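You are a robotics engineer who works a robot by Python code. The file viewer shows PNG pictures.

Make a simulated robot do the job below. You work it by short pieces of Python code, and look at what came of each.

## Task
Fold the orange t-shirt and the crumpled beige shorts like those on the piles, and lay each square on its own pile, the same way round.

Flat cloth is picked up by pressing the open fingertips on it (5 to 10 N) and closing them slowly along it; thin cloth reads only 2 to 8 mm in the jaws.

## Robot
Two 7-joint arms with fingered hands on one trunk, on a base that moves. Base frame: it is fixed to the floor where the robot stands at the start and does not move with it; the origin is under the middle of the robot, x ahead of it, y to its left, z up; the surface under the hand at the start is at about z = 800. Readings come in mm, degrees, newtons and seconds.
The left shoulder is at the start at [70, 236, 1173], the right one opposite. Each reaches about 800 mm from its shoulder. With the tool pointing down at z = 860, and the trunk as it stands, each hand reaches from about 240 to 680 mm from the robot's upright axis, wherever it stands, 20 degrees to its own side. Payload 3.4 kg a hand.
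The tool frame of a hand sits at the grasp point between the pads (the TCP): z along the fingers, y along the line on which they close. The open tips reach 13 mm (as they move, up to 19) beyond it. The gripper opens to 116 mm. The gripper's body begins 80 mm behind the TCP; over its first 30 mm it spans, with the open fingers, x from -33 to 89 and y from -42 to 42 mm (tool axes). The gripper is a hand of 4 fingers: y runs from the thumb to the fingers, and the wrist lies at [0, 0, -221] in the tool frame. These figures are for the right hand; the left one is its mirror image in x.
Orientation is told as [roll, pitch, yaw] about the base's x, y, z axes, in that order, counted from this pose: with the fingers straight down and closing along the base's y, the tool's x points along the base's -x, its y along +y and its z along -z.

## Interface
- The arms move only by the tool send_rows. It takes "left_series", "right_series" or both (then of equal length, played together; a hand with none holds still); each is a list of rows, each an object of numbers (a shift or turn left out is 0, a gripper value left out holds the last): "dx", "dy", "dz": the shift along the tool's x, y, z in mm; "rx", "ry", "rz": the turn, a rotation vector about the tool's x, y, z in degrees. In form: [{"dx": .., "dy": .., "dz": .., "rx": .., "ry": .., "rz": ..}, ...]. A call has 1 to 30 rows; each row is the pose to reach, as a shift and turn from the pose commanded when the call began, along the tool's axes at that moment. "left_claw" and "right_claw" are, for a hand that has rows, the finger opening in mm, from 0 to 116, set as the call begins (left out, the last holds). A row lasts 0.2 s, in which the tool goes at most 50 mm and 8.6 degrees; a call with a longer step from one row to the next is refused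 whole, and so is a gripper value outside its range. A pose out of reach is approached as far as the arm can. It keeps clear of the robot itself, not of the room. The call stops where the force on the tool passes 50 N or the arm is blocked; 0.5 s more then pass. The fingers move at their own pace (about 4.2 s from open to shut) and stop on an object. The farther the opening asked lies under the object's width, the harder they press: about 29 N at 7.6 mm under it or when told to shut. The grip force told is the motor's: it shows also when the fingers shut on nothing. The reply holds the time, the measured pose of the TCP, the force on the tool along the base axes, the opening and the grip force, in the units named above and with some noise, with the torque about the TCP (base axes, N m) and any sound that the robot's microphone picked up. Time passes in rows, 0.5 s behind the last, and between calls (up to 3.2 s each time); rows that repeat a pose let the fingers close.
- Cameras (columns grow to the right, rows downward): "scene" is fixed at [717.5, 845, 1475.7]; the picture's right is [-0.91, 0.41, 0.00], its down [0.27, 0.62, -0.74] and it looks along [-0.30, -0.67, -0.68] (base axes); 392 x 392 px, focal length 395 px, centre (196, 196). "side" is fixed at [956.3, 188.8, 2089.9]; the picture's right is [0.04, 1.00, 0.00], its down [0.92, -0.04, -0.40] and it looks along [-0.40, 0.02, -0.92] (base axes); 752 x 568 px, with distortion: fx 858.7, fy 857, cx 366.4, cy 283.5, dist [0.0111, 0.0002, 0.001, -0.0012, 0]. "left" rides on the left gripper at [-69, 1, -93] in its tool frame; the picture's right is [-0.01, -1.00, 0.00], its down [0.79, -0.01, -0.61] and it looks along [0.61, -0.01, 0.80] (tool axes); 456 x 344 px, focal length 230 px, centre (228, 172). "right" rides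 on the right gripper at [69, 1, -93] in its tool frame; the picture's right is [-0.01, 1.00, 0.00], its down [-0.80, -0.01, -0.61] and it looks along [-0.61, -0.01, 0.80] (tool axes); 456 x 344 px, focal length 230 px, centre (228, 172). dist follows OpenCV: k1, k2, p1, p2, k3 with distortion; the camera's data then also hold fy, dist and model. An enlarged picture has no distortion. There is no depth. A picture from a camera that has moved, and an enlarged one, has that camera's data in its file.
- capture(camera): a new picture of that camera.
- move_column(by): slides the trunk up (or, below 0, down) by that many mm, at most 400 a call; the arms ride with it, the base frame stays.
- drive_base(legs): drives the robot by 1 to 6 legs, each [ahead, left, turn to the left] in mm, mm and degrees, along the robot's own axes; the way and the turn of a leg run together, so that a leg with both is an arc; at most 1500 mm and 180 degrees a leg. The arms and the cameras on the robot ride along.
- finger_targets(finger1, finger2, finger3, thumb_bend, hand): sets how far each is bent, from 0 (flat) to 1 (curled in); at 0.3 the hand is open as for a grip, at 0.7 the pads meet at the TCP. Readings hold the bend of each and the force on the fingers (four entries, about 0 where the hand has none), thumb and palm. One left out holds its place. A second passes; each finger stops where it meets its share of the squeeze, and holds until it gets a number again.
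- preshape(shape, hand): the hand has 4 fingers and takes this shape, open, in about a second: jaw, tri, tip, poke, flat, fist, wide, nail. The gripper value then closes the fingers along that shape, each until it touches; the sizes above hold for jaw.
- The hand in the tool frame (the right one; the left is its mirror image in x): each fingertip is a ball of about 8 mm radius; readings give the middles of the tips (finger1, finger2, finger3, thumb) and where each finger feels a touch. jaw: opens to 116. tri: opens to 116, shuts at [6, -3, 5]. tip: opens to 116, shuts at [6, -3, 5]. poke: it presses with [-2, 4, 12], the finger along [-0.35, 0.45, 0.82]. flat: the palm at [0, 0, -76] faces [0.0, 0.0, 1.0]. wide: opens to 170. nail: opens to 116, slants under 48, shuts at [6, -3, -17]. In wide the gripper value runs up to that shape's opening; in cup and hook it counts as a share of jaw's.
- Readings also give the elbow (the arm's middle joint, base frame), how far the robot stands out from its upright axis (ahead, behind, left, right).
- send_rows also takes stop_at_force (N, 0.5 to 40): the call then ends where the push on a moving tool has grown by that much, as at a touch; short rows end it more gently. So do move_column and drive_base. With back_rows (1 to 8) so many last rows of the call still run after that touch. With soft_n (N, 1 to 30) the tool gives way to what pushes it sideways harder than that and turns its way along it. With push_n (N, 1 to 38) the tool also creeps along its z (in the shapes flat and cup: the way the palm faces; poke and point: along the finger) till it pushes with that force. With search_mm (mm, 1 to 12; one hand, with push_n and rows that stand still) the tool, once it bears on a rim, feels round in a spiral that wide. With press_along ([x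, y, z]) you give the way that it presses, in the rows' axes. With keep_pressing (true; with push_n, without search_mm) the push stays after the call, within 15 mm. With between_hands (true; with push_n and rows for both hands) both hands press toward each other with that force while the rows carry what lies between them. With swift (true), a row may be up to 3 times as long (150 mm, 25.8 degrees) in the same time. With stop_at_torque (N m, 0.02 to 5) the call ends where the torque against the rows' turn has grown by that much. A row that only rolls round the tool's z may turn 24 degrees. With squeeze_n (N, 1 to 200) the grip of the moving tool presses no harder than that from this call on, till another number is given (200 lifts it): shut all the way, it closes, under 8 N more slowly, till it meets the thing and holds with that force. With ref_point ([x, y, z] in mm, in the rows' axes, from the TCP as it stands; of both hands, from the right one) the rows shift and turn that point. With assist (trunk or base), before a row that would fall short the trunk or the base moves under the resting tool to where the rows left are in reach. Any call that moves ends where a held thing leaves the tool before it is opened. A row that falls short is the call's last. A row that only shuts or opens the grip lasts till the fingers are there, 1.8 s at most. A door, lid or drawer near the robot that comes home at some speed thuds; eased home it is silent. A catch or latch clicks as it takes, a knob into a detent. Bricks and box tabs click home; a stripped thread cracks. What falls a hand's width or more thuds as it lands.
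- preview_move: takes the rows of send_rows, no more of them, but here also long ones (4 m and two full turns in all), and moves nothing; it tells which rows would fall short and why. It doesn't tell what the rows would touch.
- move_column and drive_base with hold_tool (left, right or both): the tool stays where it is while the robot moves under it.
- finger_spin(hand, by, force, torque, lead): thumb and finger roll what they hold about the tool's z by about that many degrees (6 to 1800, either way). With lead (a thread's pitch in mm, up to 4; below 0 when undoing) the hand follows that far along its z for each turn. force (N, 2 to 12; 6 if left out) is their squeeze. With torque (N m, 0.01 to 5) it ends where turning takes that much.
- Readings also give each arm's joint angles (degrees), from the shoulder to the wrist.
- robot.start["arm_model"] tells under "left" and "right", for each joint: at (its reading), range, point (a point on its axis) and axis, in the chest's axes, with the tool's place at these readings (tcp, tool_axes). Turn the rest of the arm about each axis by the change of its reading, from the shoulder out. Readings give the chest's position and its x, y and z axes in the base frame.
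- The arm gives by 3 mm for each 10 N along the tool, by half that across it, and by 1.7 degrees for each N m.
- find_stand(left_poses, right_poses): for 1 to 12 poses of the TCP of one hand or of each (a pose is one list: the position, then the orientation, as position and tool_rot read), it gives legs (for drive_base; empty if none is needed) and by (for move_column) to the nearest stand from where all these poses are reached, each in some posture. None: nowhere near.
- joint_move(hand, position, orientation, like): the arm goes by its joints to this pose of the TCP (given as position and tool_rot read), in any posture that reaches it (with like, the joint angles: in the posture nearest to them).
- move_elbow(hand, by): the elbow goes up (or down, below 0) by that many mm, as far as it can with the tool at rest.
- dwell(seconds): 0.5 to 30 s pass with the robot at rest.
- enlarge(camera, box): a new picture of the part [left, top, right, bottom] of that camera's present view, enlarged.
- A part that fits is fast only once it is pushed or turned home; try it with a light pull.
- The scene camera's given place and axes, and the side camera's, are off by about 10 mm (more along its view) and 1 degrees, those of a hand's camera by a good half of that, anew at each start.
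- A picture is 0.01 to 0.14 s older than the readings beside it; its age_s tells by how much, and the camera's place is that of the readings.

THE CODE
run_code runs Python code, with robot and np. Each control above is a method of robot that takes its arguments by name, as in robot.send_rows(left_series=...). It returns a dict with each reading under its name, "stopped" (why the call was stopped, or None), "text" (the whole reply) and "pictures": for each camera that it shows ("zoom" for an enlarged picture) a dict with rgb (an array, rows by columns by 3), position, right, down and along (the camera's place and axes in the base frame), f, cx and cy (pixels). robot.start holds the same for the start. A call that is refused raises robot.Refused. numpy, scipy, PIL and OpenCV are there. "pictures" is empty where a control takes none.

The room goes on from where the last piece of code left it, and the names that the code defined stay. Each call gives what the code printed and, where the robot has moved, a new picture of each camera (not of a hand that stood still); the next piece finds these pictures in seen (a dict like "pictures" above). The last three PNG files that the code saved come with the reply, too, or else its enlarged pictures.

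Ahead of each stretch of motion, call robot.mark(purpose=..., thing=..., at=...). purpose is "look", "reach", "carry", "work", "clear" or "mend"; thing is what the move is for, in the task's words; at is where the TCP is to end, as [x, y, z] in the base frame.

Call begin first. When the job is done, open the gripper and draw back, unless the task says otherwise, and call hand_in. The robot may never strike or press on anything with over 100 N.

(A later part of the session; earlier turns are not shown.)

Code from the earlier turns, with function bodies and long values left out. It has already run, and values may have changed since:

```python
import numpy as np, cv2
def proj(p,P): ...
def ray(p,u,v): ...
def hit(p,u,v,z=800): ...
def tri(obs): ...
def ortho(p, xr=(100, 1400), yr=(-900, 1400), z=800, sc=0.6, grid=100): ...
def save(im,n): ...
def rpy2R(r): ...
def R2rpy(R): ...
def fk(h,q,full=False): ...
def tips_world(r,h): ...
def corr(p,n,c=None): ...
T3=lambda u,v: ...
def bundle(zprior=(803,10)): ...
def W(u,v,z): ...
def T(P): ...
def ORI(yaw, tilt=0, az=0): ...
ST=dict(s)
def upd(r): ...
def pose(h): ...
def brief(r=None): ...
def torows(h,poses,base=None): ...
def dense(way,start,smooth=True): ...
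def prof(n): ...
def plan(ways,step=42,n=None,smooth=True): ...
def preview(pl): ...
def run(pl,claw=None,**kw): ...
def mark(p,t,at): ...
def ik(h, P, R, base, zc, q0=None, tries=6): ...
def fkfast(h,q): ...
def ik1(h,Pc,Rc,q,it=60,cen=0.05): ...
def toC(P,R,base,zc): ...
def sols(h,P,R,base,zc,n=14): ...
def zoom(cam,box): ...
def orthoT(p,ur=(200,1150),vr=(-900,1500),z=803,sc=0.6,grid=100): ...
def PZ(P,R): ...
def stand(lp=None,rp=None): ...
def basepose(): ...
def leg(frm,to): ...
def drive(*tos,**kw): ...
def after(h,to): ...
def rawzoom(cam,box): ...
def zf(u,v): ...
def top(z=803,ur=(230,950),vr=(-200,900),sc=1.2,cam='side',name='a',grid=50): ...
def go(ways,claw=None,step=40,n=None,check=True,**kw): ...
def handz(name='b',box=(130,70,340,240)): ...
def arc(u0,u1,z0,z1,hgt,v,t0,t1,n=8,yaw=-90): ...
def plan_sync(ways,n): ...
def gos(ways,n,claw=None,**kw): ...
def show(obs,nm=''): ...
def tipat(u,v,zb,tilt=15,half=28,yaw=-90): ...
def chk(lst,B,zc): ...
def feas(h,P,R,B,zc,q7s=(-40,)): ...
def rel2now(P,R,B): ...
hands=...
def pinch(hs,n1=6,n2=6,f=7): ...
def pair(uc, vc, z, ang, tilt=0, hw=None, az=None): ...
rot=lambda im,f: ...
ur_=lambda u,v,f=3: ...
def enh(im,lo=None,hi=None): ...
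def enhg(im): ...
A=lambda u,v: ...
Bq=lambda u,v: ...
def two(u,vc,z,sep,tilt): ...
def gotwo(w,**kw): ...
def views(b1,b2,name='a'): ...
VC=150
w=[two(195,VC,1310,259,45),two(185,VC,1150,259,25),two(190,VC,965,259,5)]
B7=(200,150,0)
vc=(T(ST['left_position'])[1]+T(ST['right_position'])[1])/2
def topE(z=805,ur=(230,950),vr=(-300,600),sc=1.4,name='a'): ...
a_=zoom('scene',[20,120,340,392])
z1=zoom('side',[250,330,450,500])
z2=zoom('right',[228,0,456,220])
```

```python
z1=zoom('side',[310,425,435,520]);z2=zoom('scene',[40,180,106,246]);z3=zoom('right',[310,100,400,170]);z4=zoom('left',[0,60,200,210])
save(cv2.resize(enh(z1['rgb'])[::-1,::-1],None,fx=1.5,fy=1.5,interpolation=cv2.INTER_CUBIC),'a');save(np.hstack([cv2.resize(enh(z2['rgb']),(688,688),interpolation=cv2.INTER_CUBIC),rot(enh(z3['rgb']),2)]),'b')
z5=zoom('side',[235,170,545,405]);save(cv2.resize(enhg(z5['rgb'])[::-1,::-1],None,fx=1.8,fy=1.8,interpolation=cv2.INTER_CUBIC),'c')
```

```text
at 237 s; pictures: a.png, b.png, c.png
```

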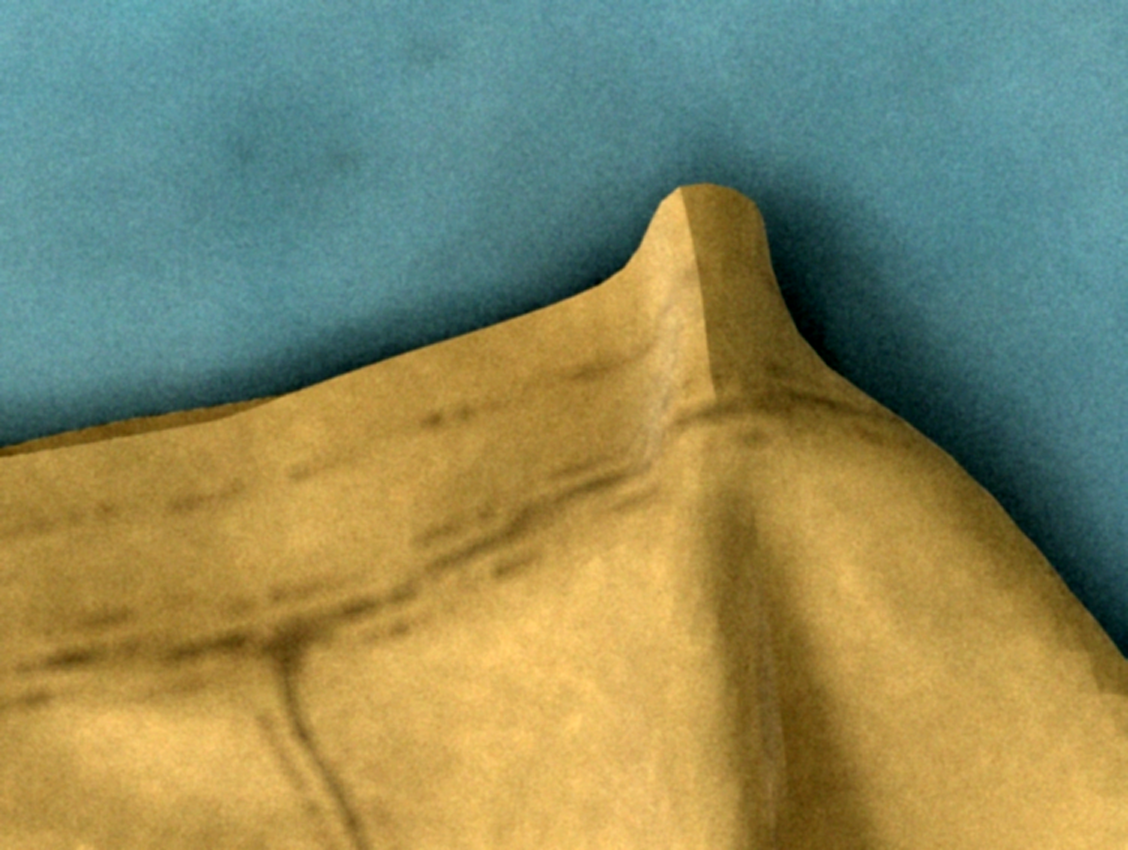

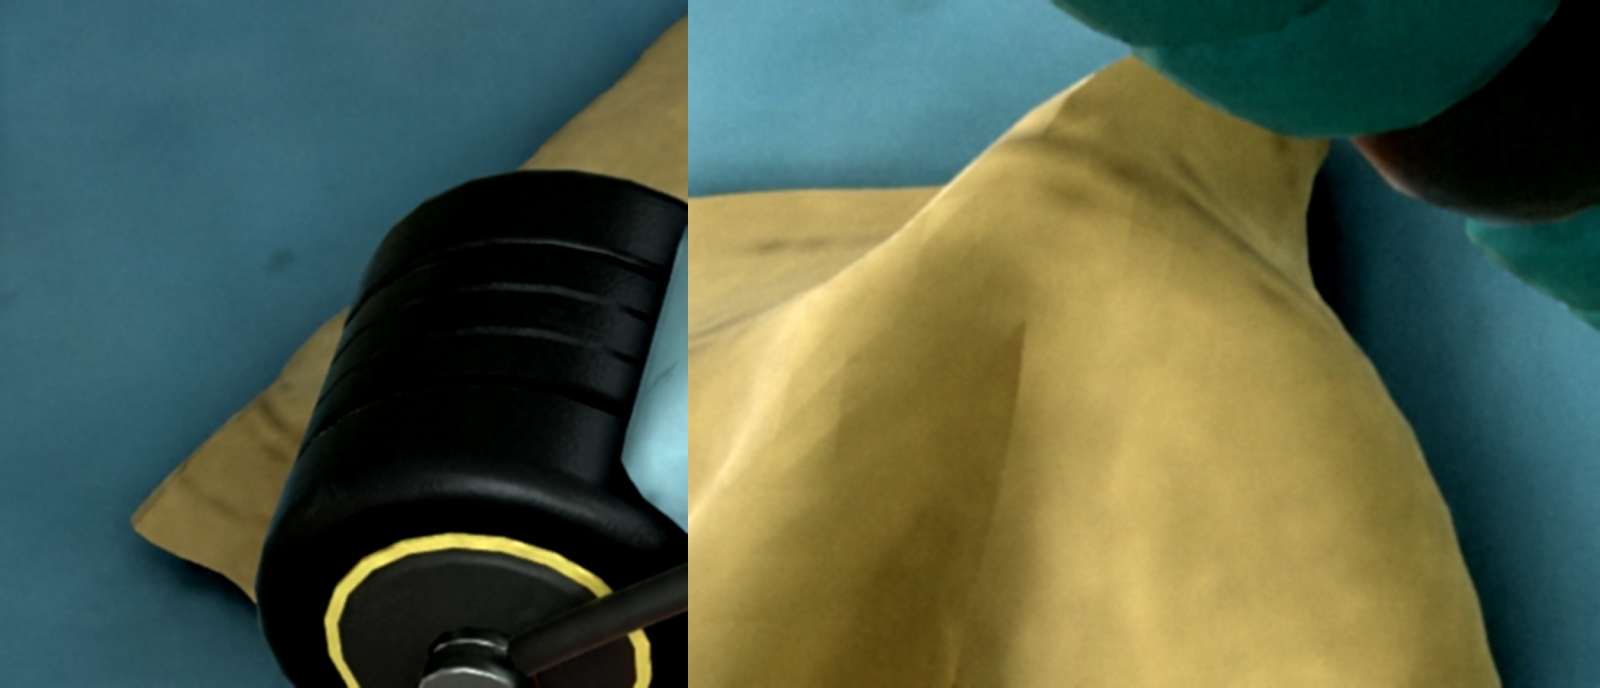

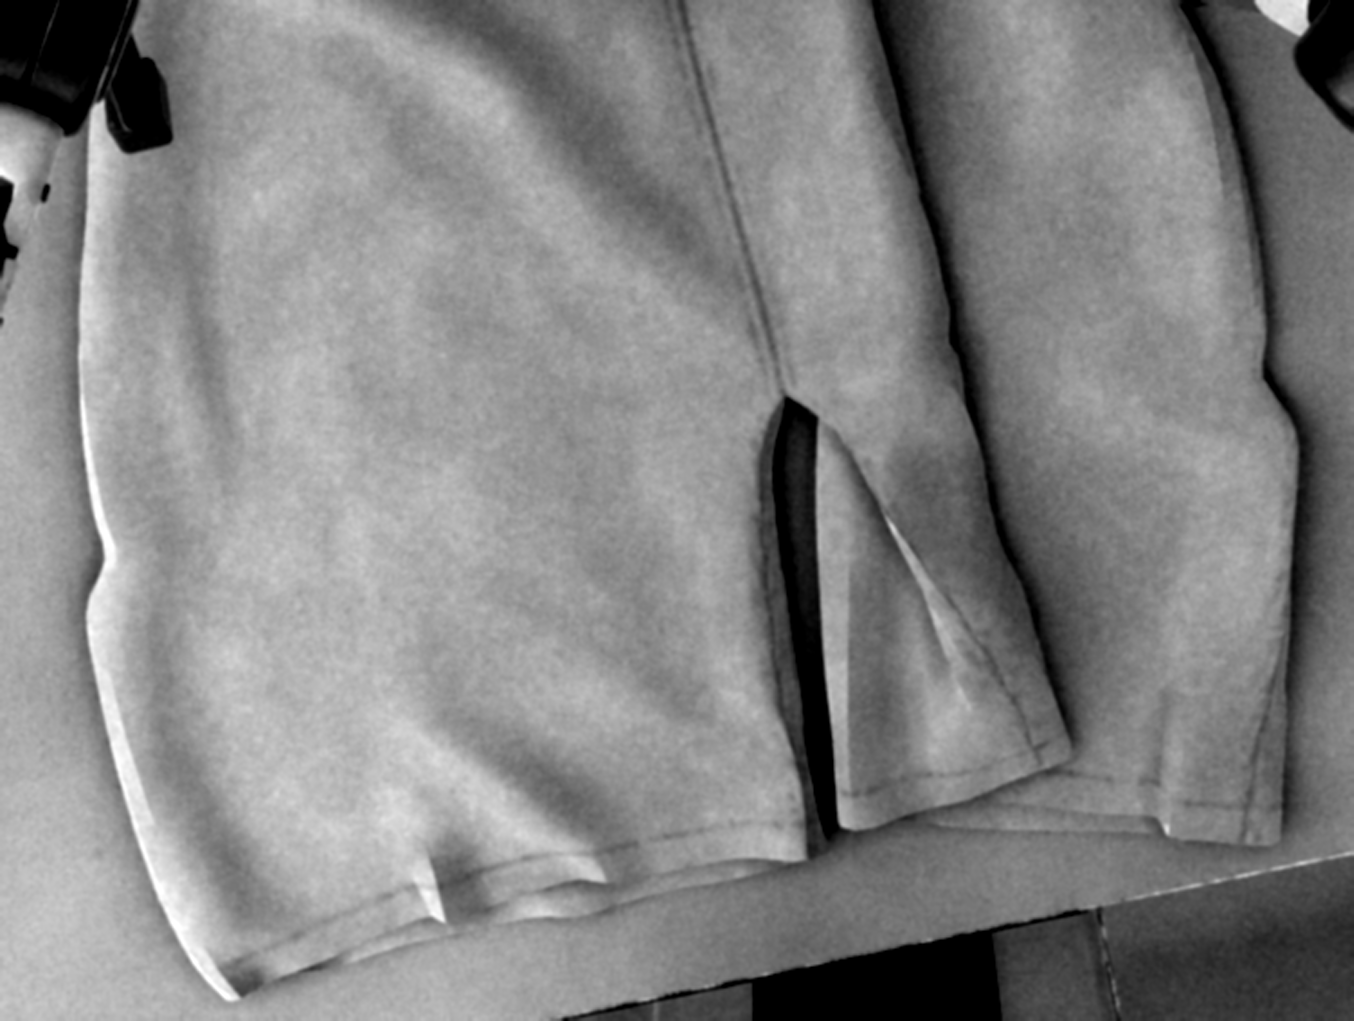

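```python
import inspect
brief()
```

```text
left uvz [785.4 277.6 822. ] rot [-0.3, 5.1, -169.3] F [-0.6, 0.3, 0.1] w 0.0 g 28.5 q [65, 13, -90, 44, 72, -65, -54]
right uvz [ 700.2 -112.1  948.8] rot [0.3, -0.3, 10.9] F [-0.6, 0.5, 0.1] w 45.4 g 0.1 q [86, 51, -103, 92, 87, -74, -49]
t 237.2 stopped None base [193.7 149.9] -0.1 chest z 1274.4
at 237 s; pictures: none, as the robot has not moved
```

```python
p=topE(806,(230,900),(-250,500),1.4,'a')
hands((230,900),(-200,450),806,1.2,'b')
s=robot.capture(camera='scene')['pictures']['scene']
save(cv2.resize(enh(s['rgb']),(980,980),interpolation=cv2.INTER_CUBIC),'c')
```

```text
at 237 s; pictures: a.png, b.png, c.png
```

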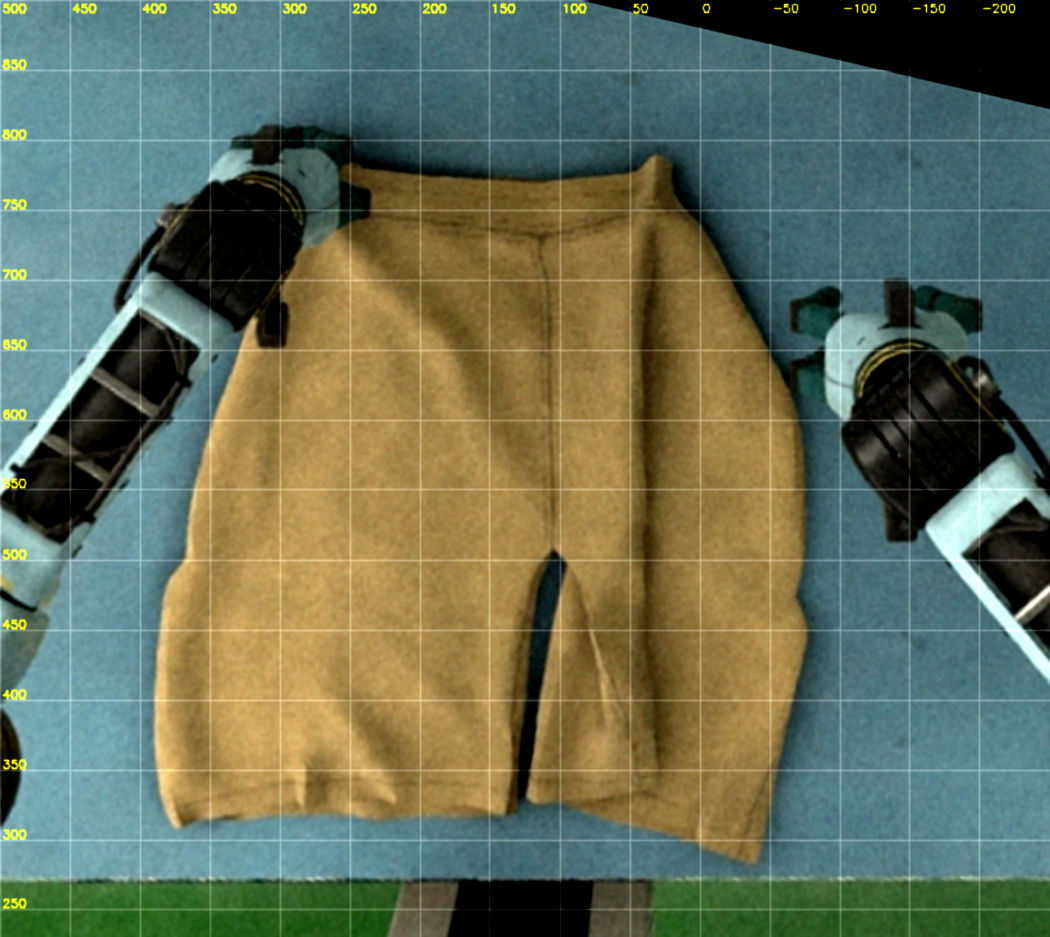

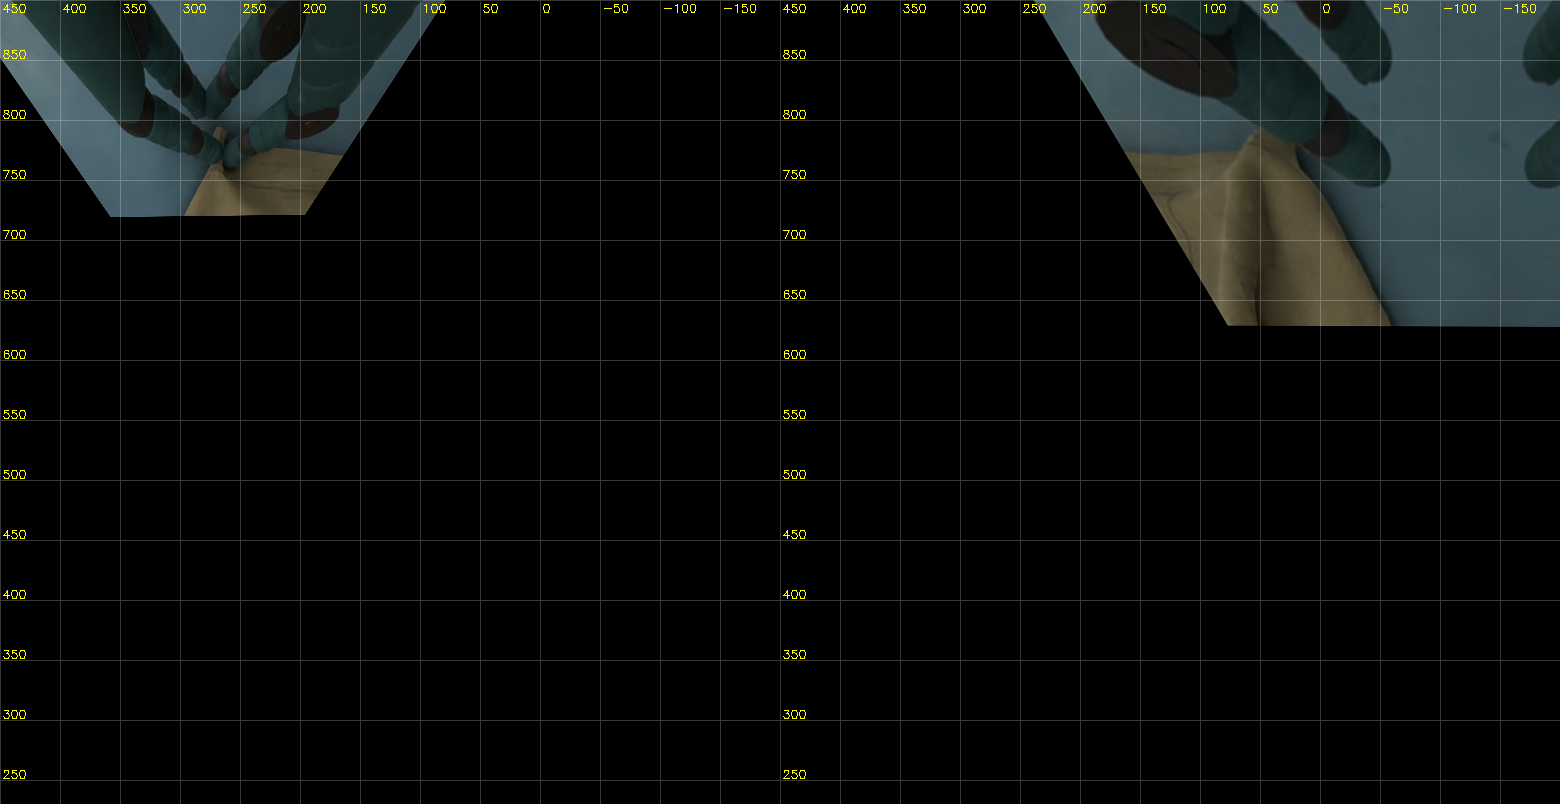

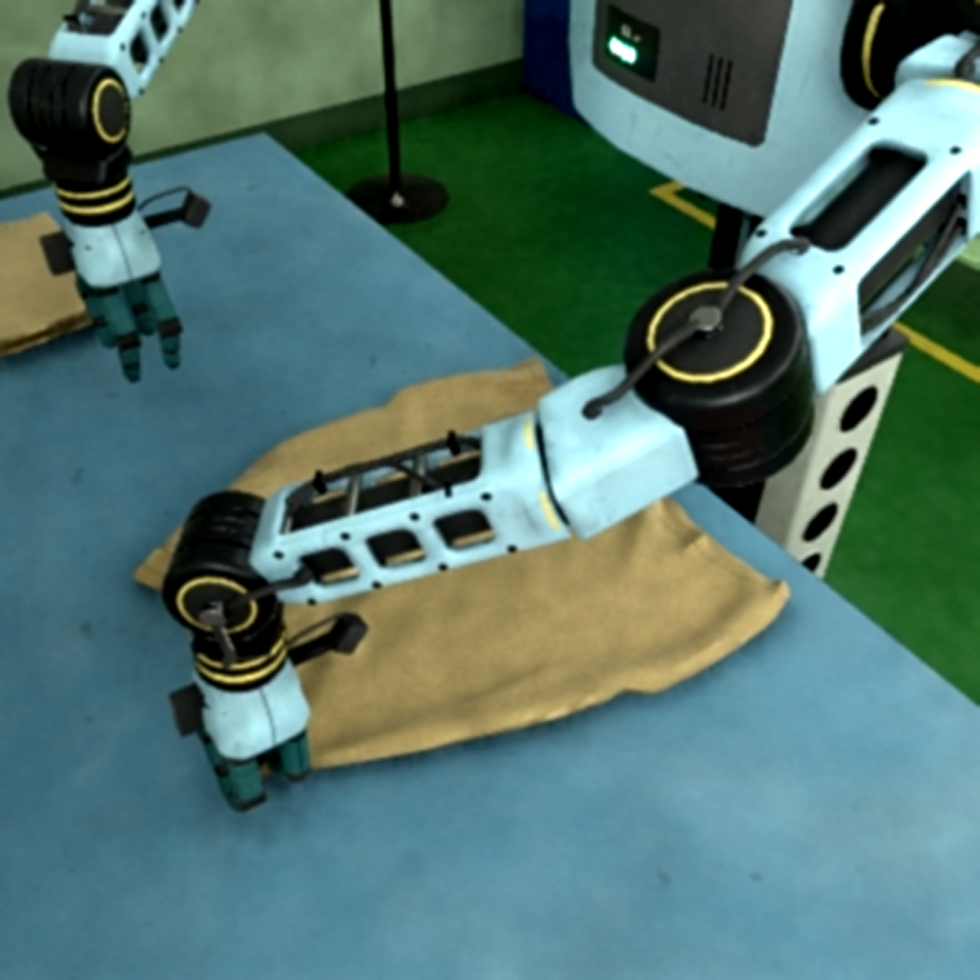

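```python
def pix(p,P):
    d=np.asarray(P)-np.asarray(p['position']);z=d@np.asarray(p['along'])
    return np.array([p['cx']+p['f']*(d@np.asarray(p['right']))/z,p['cy']+p['f']*(d@np.asarray(p['down']))/z])
ps=corr(robot.capture(camera='side')['pictures']['side'],'side')
c=pix(ps,W(720,30,806));print(c)
z1=zoom('side',(c[0]-70,c[1]-53,c[0]+70,c[1]+53))
c=pix(ps,W(400,30,806));print(c)
z2=zoom('side',(c[0]-100,c[1]-75,c[0]+100,c[1]+75))
save(np.hstack([enh(orthoT(z1,(640,830),(-80,140),806,4,50))]),'a')
save(np.hstack([enh(orthoT(z2,(270,560),(-100,180),806,3.2,50))]),'b')
pr=corr(robot.capture(camera='right')['pictures']['right'],'right')
save(cv2.resize(enh(pr['rgb']),None,fx=2.5,fy=2.5,interpolation=cv2.INTER_CUBIC),'c')
```

```text
[348.26272756 453.75615009]
[306.25518868 263.77320793]
at 237 s; pictures: a.png, b.png, c.png
```

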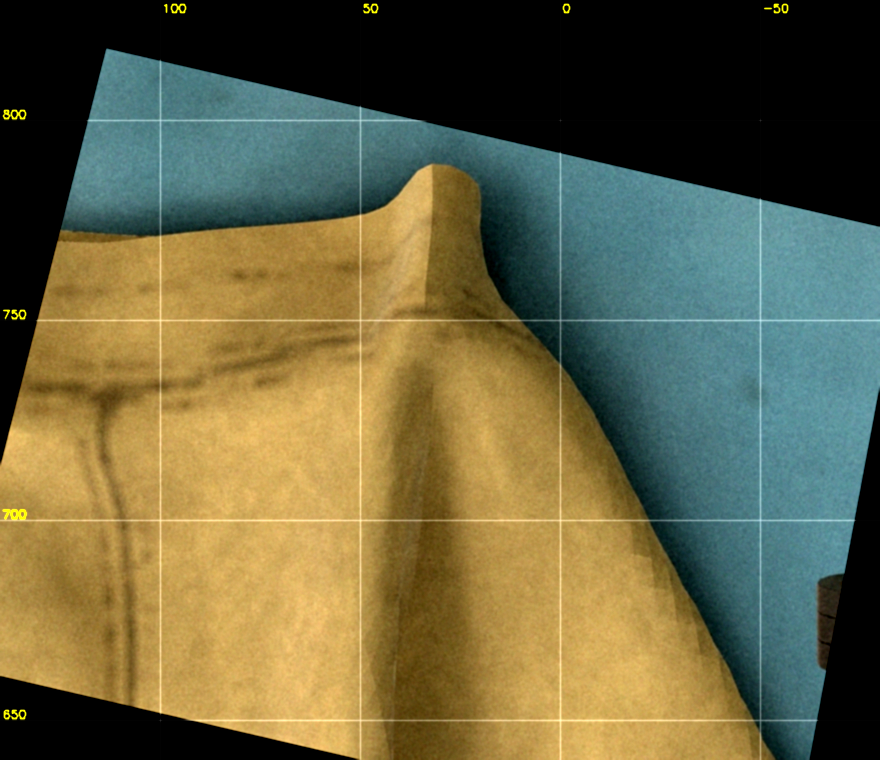

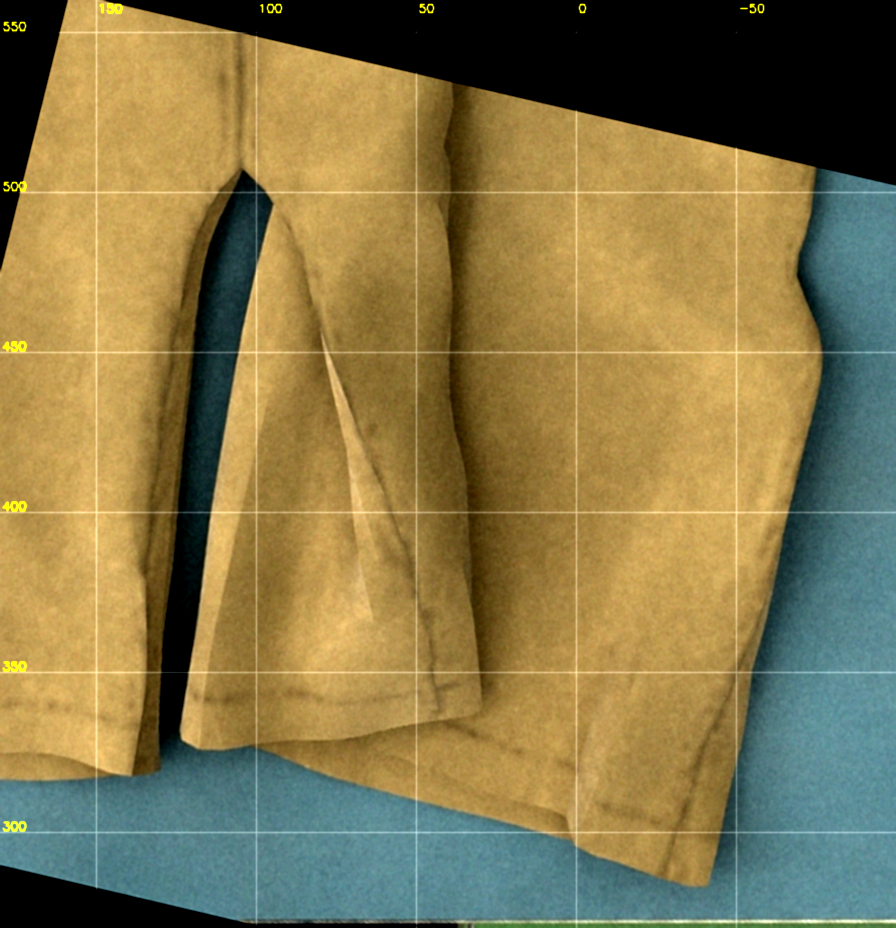

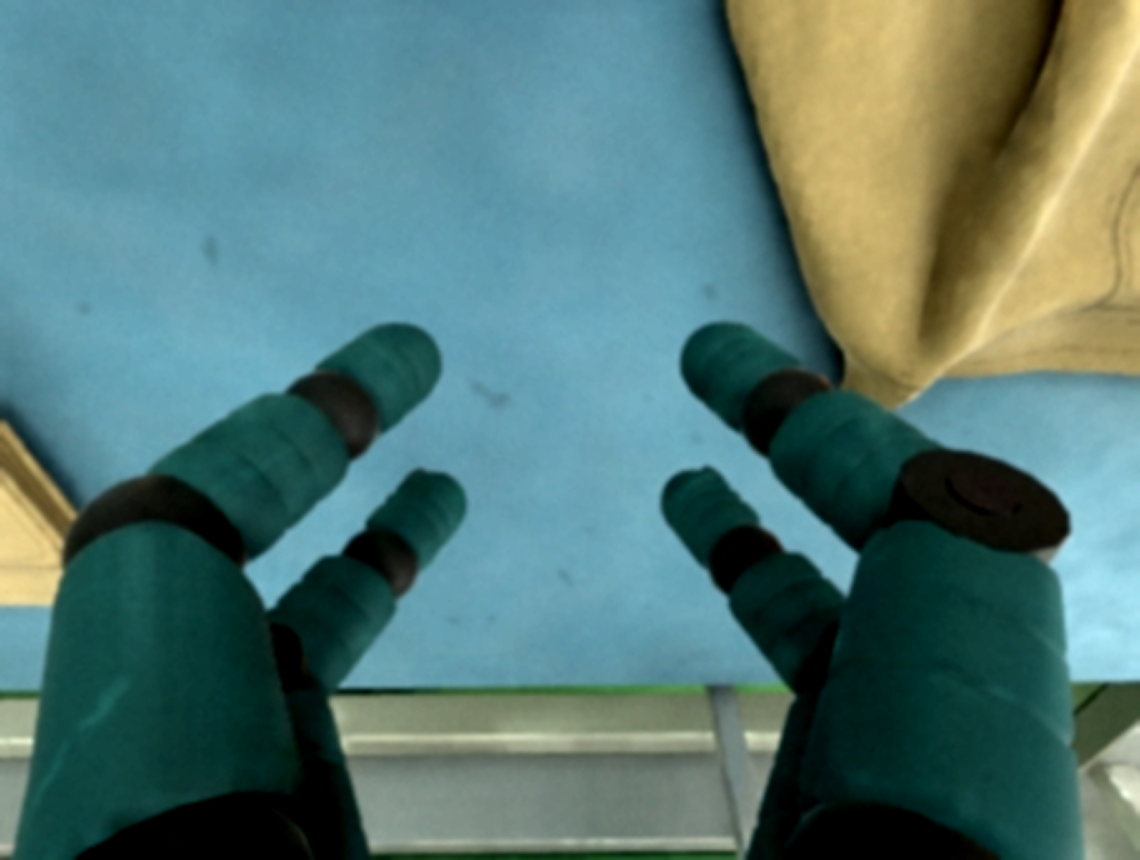

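```python
def scoop(u,v,az,yaw,zb=805,tilt=15,half=23):
    # (u,v): where the outer (lower) tips stand; az: direction into the cloth
    t=np.radians(tilt);d=half*np.cos(t)-5*np.sin(t)
    return (W(u+d*np.cos(np.radians(az)),v+d*np.sin(np.radians(az)),zb+8+half*np.sin(t)+5*np.cos(t)),ORI(yaw,tilt,az))
P,R=scoop(629,-72,112,22)
print(T(P))
chk([('right',P,R),('right',W(640,-130,900),ORI(12,15,100)),('right',W(760,-90,960),ORI(12,10,0))],basepose(),1275)
mark('reach','beige shorts',P)
r=go({'right':[(P+np.array([0,0,40.])+W(4,-10,0),R),(P,R)]},claw={'right':30},step=30)
pr=corr(robot.capture(camera='right')['pictures']['right'],'right')
save(cv2.resize(enh(pr['rgb']),None,fx=2,fy=2,interpolation=cv2.INTER_CUBIC),'c')
```

```text
[621.16240639 -52.60127509 823.78246717]
   right [621. -53. 824.] err 0.0 [49, 49, -77, 90, 78, -67, -75] elbow [ 222. -426. -128.] m 48
   right [ 640. -130.  900.] err 0.0 [55, 63, -75, 95, 88, -71, -74] elbow [ 195. -469.  -79.] m 44
   right [760. -90. 960.] err 0.0 [72, 44, -82, 83, 71, -77, -62] elbow [ 276. -407.  -62.] m 38
left uvz [785.5 277.7 821.9] rot [-0.3, 5.1, -169.3] F [-0.5, 0.4, 0.0] w 0.0 g 28.9 q [65, 13, -90, 44, 72, -65, -54]
right uvz [620.4 -52.9 823.8] rot [14.8, 0.4, 32.8] F [0.6, 0.2, 0.0] w 30.2 g 0.0 q [70, 49, -106, 92, 90, -55, -72]
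t 239.2 stopped None base [193.8 149.9] -0.1 chest z 1274.7
at 239 s; pictures: scene, right, side, c.png
```

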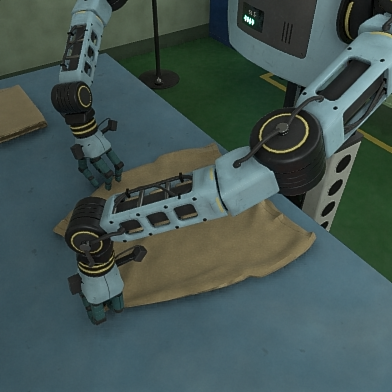

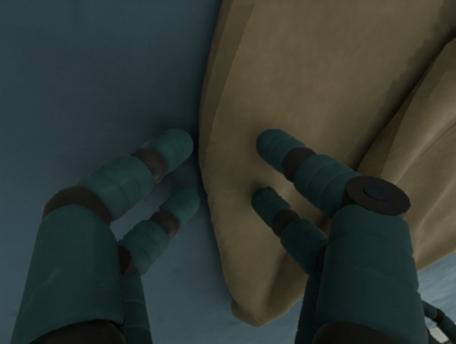

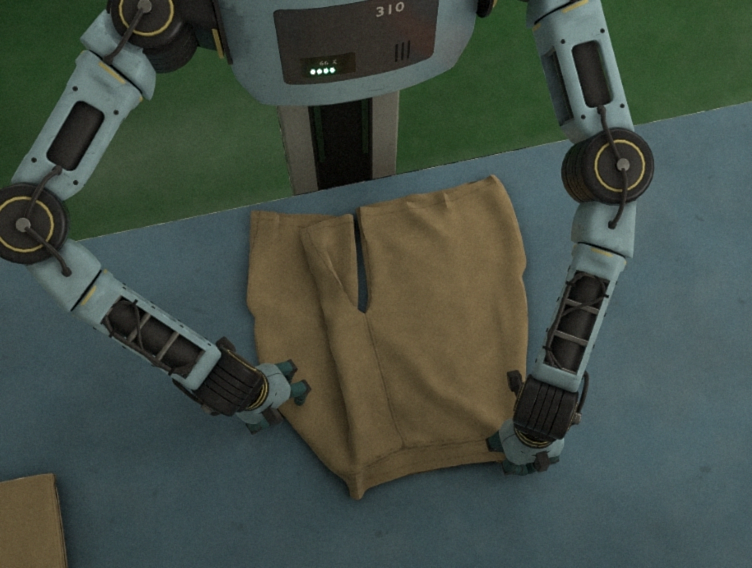

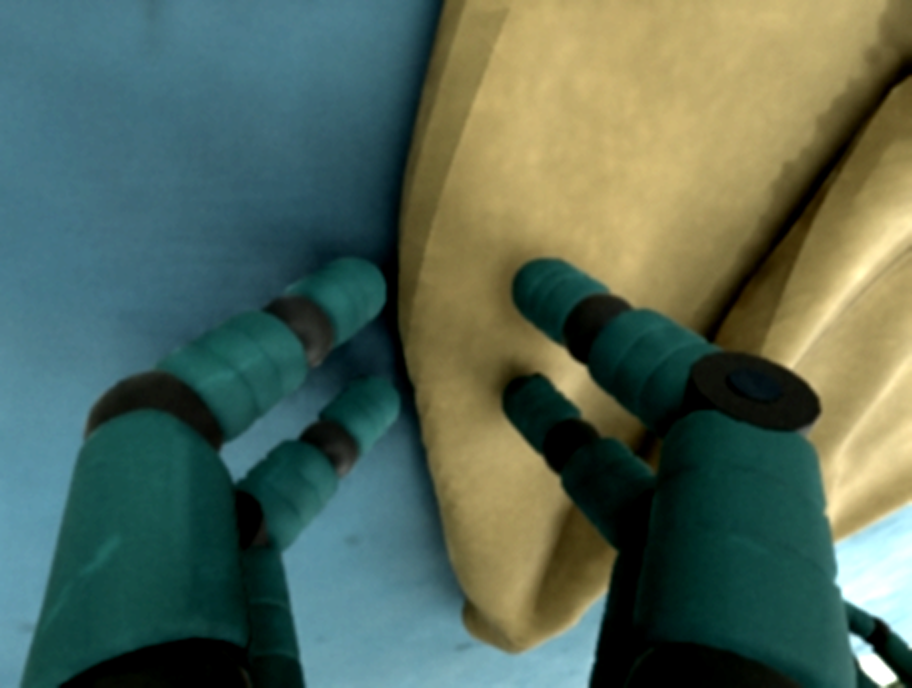

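```python
pinch(['right'],n1=4,n2=6,f=6)
P=W(655,-118,905);R=ORI(14,15,104)
mark('work','beige shorts',P)
r=go({'right':[(W(628,-70,860),ORI(20,15,110)),(P,R)]},step=22)
views((20,60,330,370),(130,150,620,520),'a')
pr=corr(robot.capture(camera='right')['pictures']['right'],'right')
save(cv2.resize(enh(pr['rgb']),None,fx=2,fy=2,interpolation=cv2.INTER_CUBIC),'c')
p=topE(806,(230,900),(-250,500),1.4,'b')
```

```text
pressed [([619.9, -51.2, 819.6], [1.7, -1.2, 4.7])]
left uvz [785.1 278.  822. ] rot [-0.2, 5.1, -169.3] F [-0.4, 0.3, -0.1] w 0.0 g 28.9 q [65, 12, -90, 44, 73, -65, -54]
right uvz [619.2 -49.6 815.4] rot [14.9, 0.1, 32.8] F [-0.1, 0.6, 5.2] w 0.0 g 28.9 q [68, 48, -106, 91, 90, -53, -72]
t 243.5 stopped None base [193.7 149.9] -0.1 chest z 1274.7
[[[17.9, 11.8, 5.5], [-19.3, 7.4, 5.9], [-19.1, -6.7, 3.9], [19.3, -4.3, 5.2]]]
left uvz [785.6 277.4 821.9] rot [-0.2, 5.1, -169.3] F [-0.5, -0.3, -0.1] w 0.0 g 28.8 q [65, 13, -90, 44, 72, -65, -54]
right uvz [ 655.3 -117.8  903.3] rot [15.3, 0.1, 24.6] F [-0.4, 1.6, -1.4] w 0.0 g 28.9 q [76, 60, -99, 93, 97, -64, -75]
t 245.3 stopped None base [193.8 149.9] -0.1 chest z 1274.7
at 245 s; pictures: scene, right, side, a.png, c.png, b.png
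```

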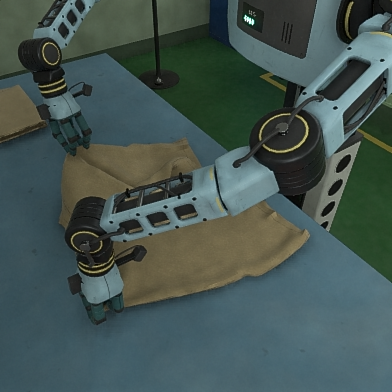

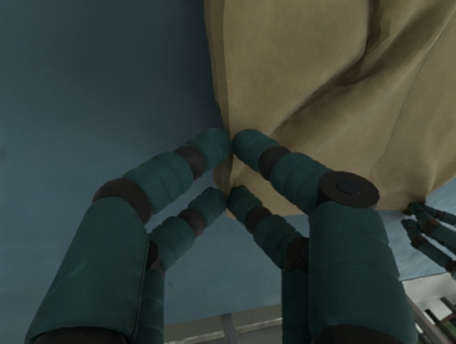

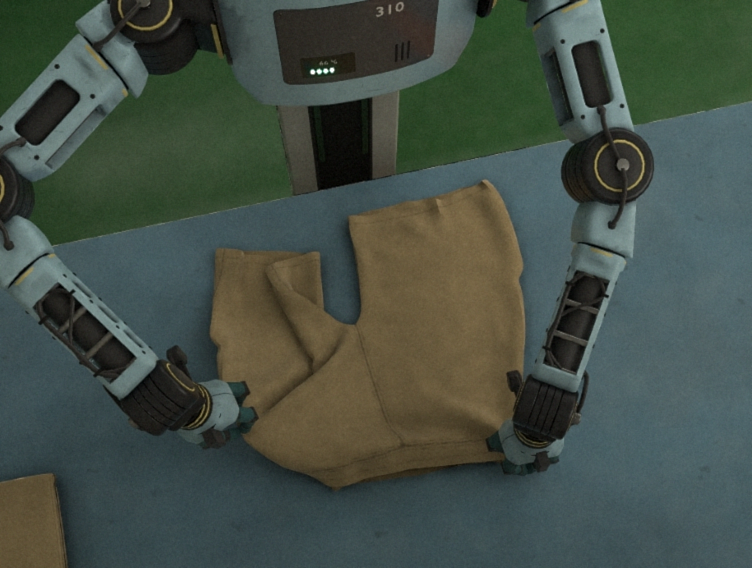

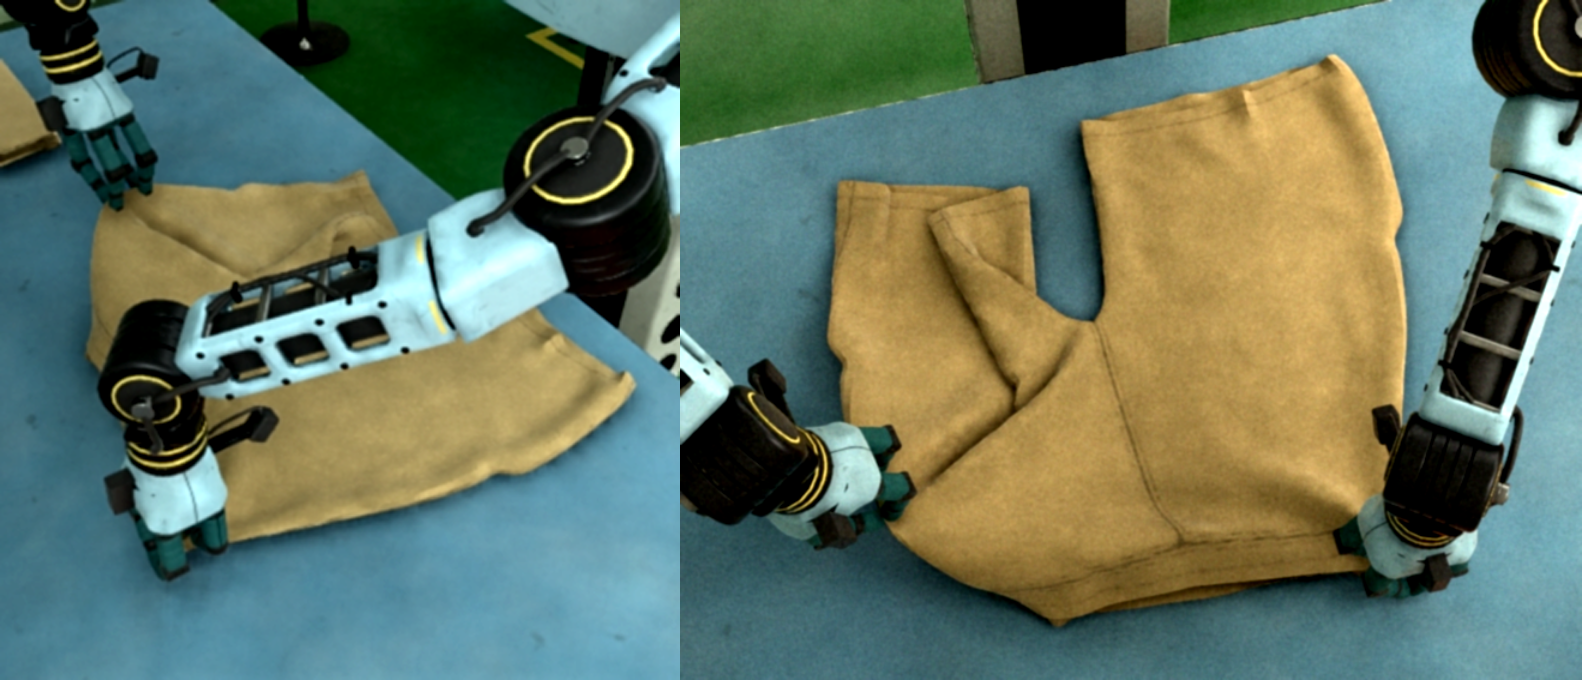

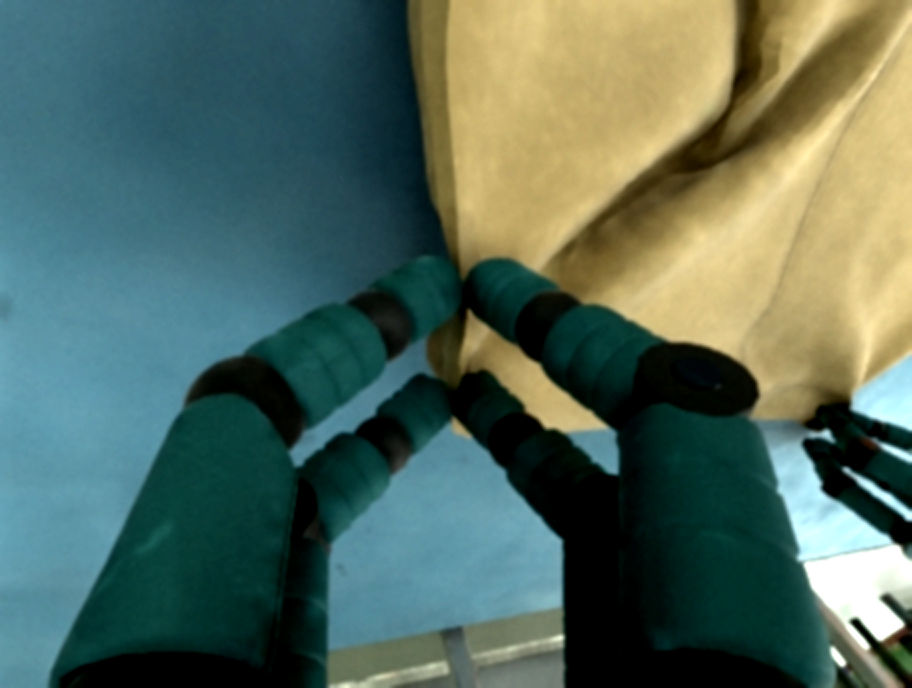

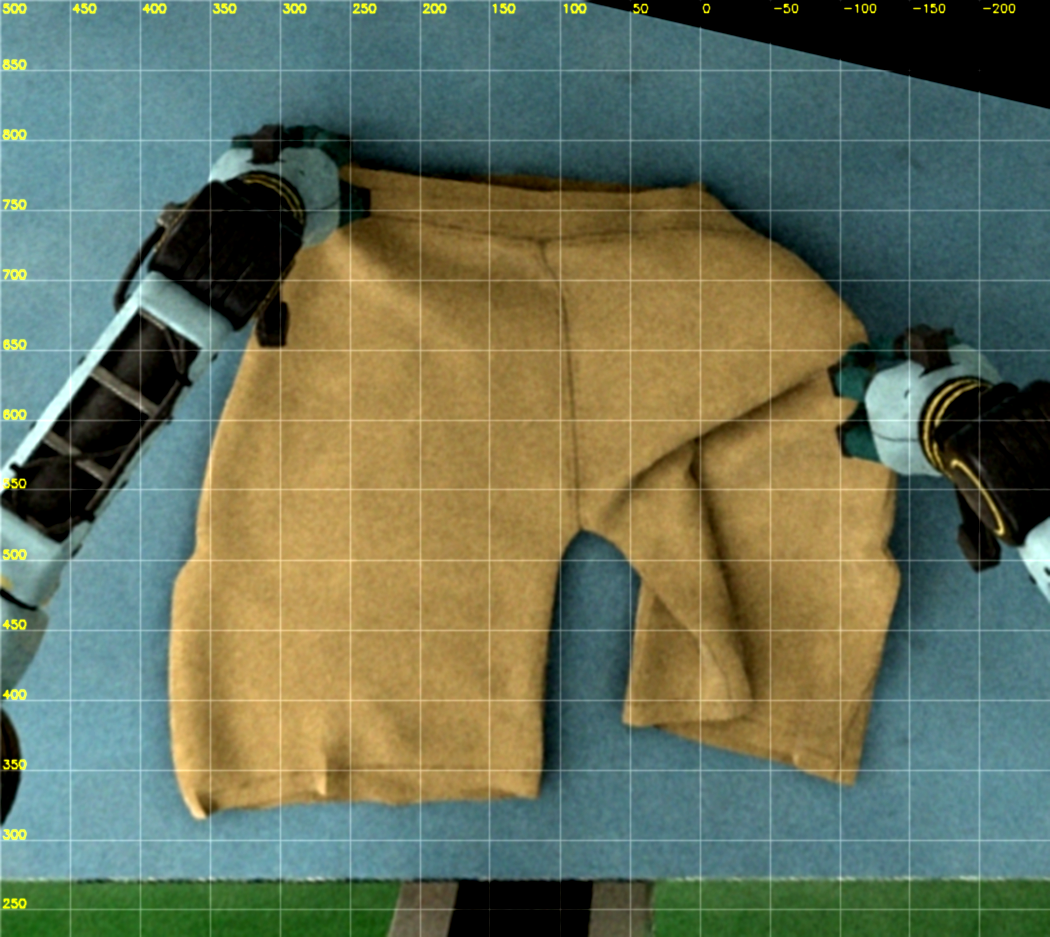

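```python
PL=W(775,277,900);PR=W(668,-112,968)
mark('work','beige shorts',PR)
r=go({'left':[(PL,ORI(-180,8,0))],'right':[(PR,ORI(14,15,104))]},step=25)
views((20,60,330,370),(130,150,620,520),'a')
pr=corr(robot.capture(camera='right')['pictures']['right'],'right');pl=corr(robot.capture(camera='left')['pictures']['left'],'left')
save(cv2.resize(np.hstack([enh(pl['rgb']),enh(pr['rgb'])]),None,fx=1.7,fy=1.7,interpolation=cv2.INTER_CUBIC),'c')
```

```text
left uvz [774.1 277.9 899.9] rot [-0.1, 8.3, -169.2] F [0.2, -0.7, -0.8] w 0.0 g 28.6 q [73, 25, -92, 70, 72, -71, -42]
right uvz [ 668.  -112.1  967.7] rot [14.5, 0.1, 24.6] F [-0.2, 1.2, -1.5] w 0.0 g 29.2 q [84, 60, -98, 96, 100, -72, -72]
t 246.7 stopped None base [193.7 149.9] -0.1 chest z 1275.1
at 247 s; pictures: scene, right, left, side, a.png, c.png
```

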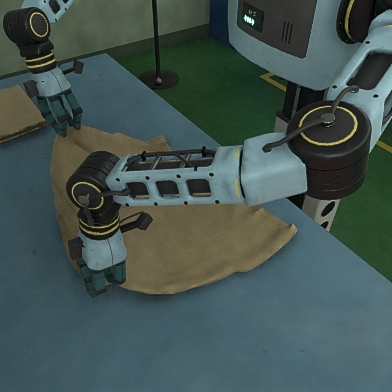

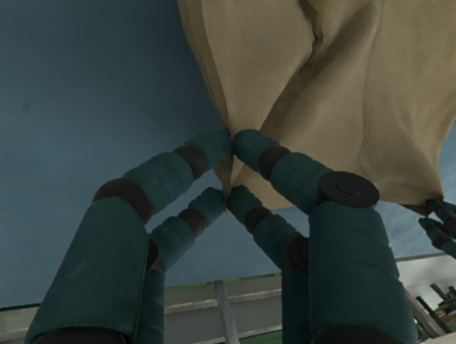

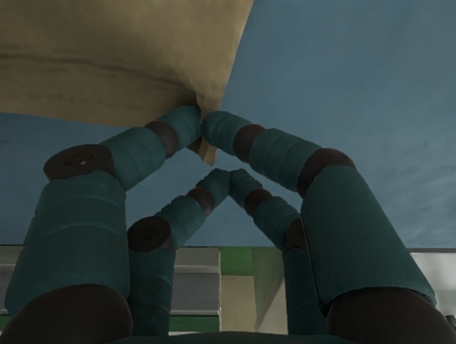

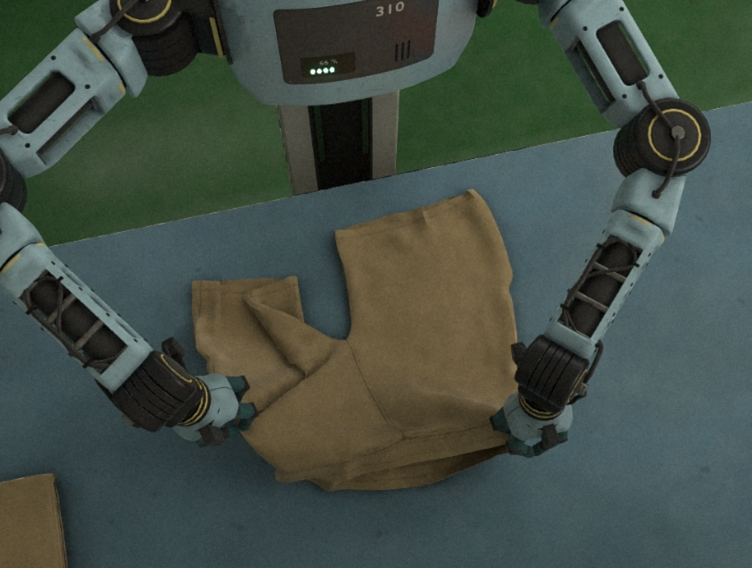

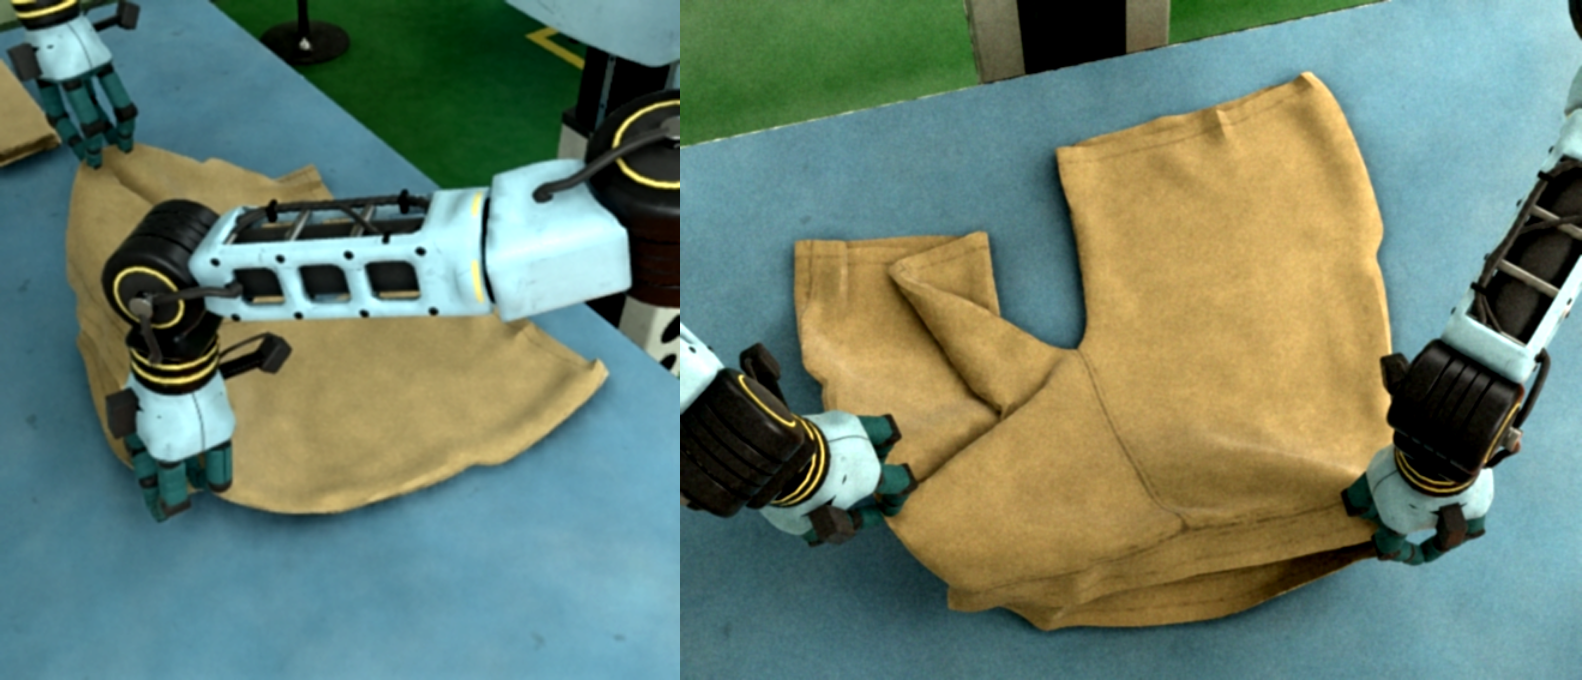

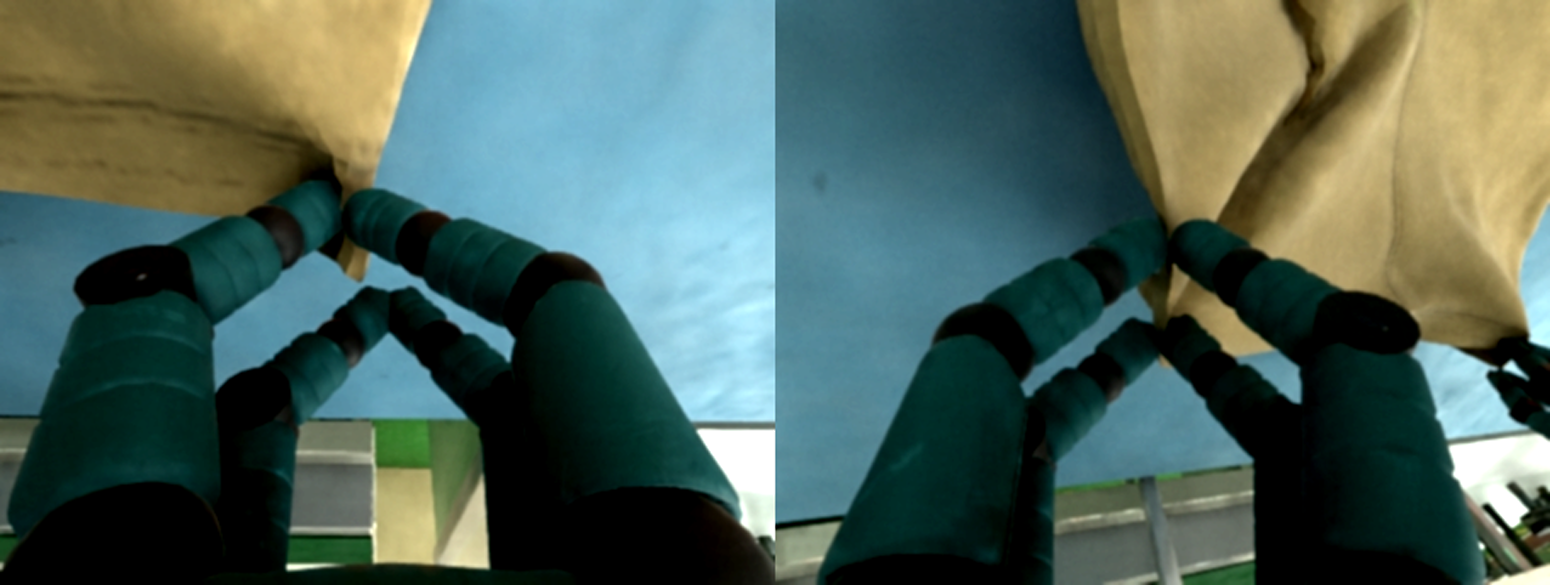

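```python
PL=W(745,278,823);PR=W(602,-120,820)
mark('work','beige shorts',PR)
r=go({'left':[(W(760,278,865),ORI(-180,6,0)),(PL,ORI(-180,5,0))],'right':[(W(630,-118,900),ORI(14,15,104)),(PR,ORI(14,15,104))]},step=28)
views((20,60,330,370),(130,150,620,520),'a')
p=topE(806,(230,900),(-250,500),1.4,'b')
```

```text
left uvz [744.7 277.8 823.4] rot [0.3, 4.9, -169.2] F [0.5, -0.6, 1.4] w 0.0 g 28.9 q [65, 22, -93, 64, 70, -65, -43]
right uvz [ 602.2 -119.4  822.5] rot [15.4, -0.1, 24.7] F [1.8, 1.8, 7.5] w 0.0 g 28.5 q [68, 61, -106, 95, 92, -51, -74]
t 249.3 stopped None base [193.8 149.9] -0.1 chest z 1275.3
at 250 s; pictures: scene, right, left, side, a.png, b.png
```

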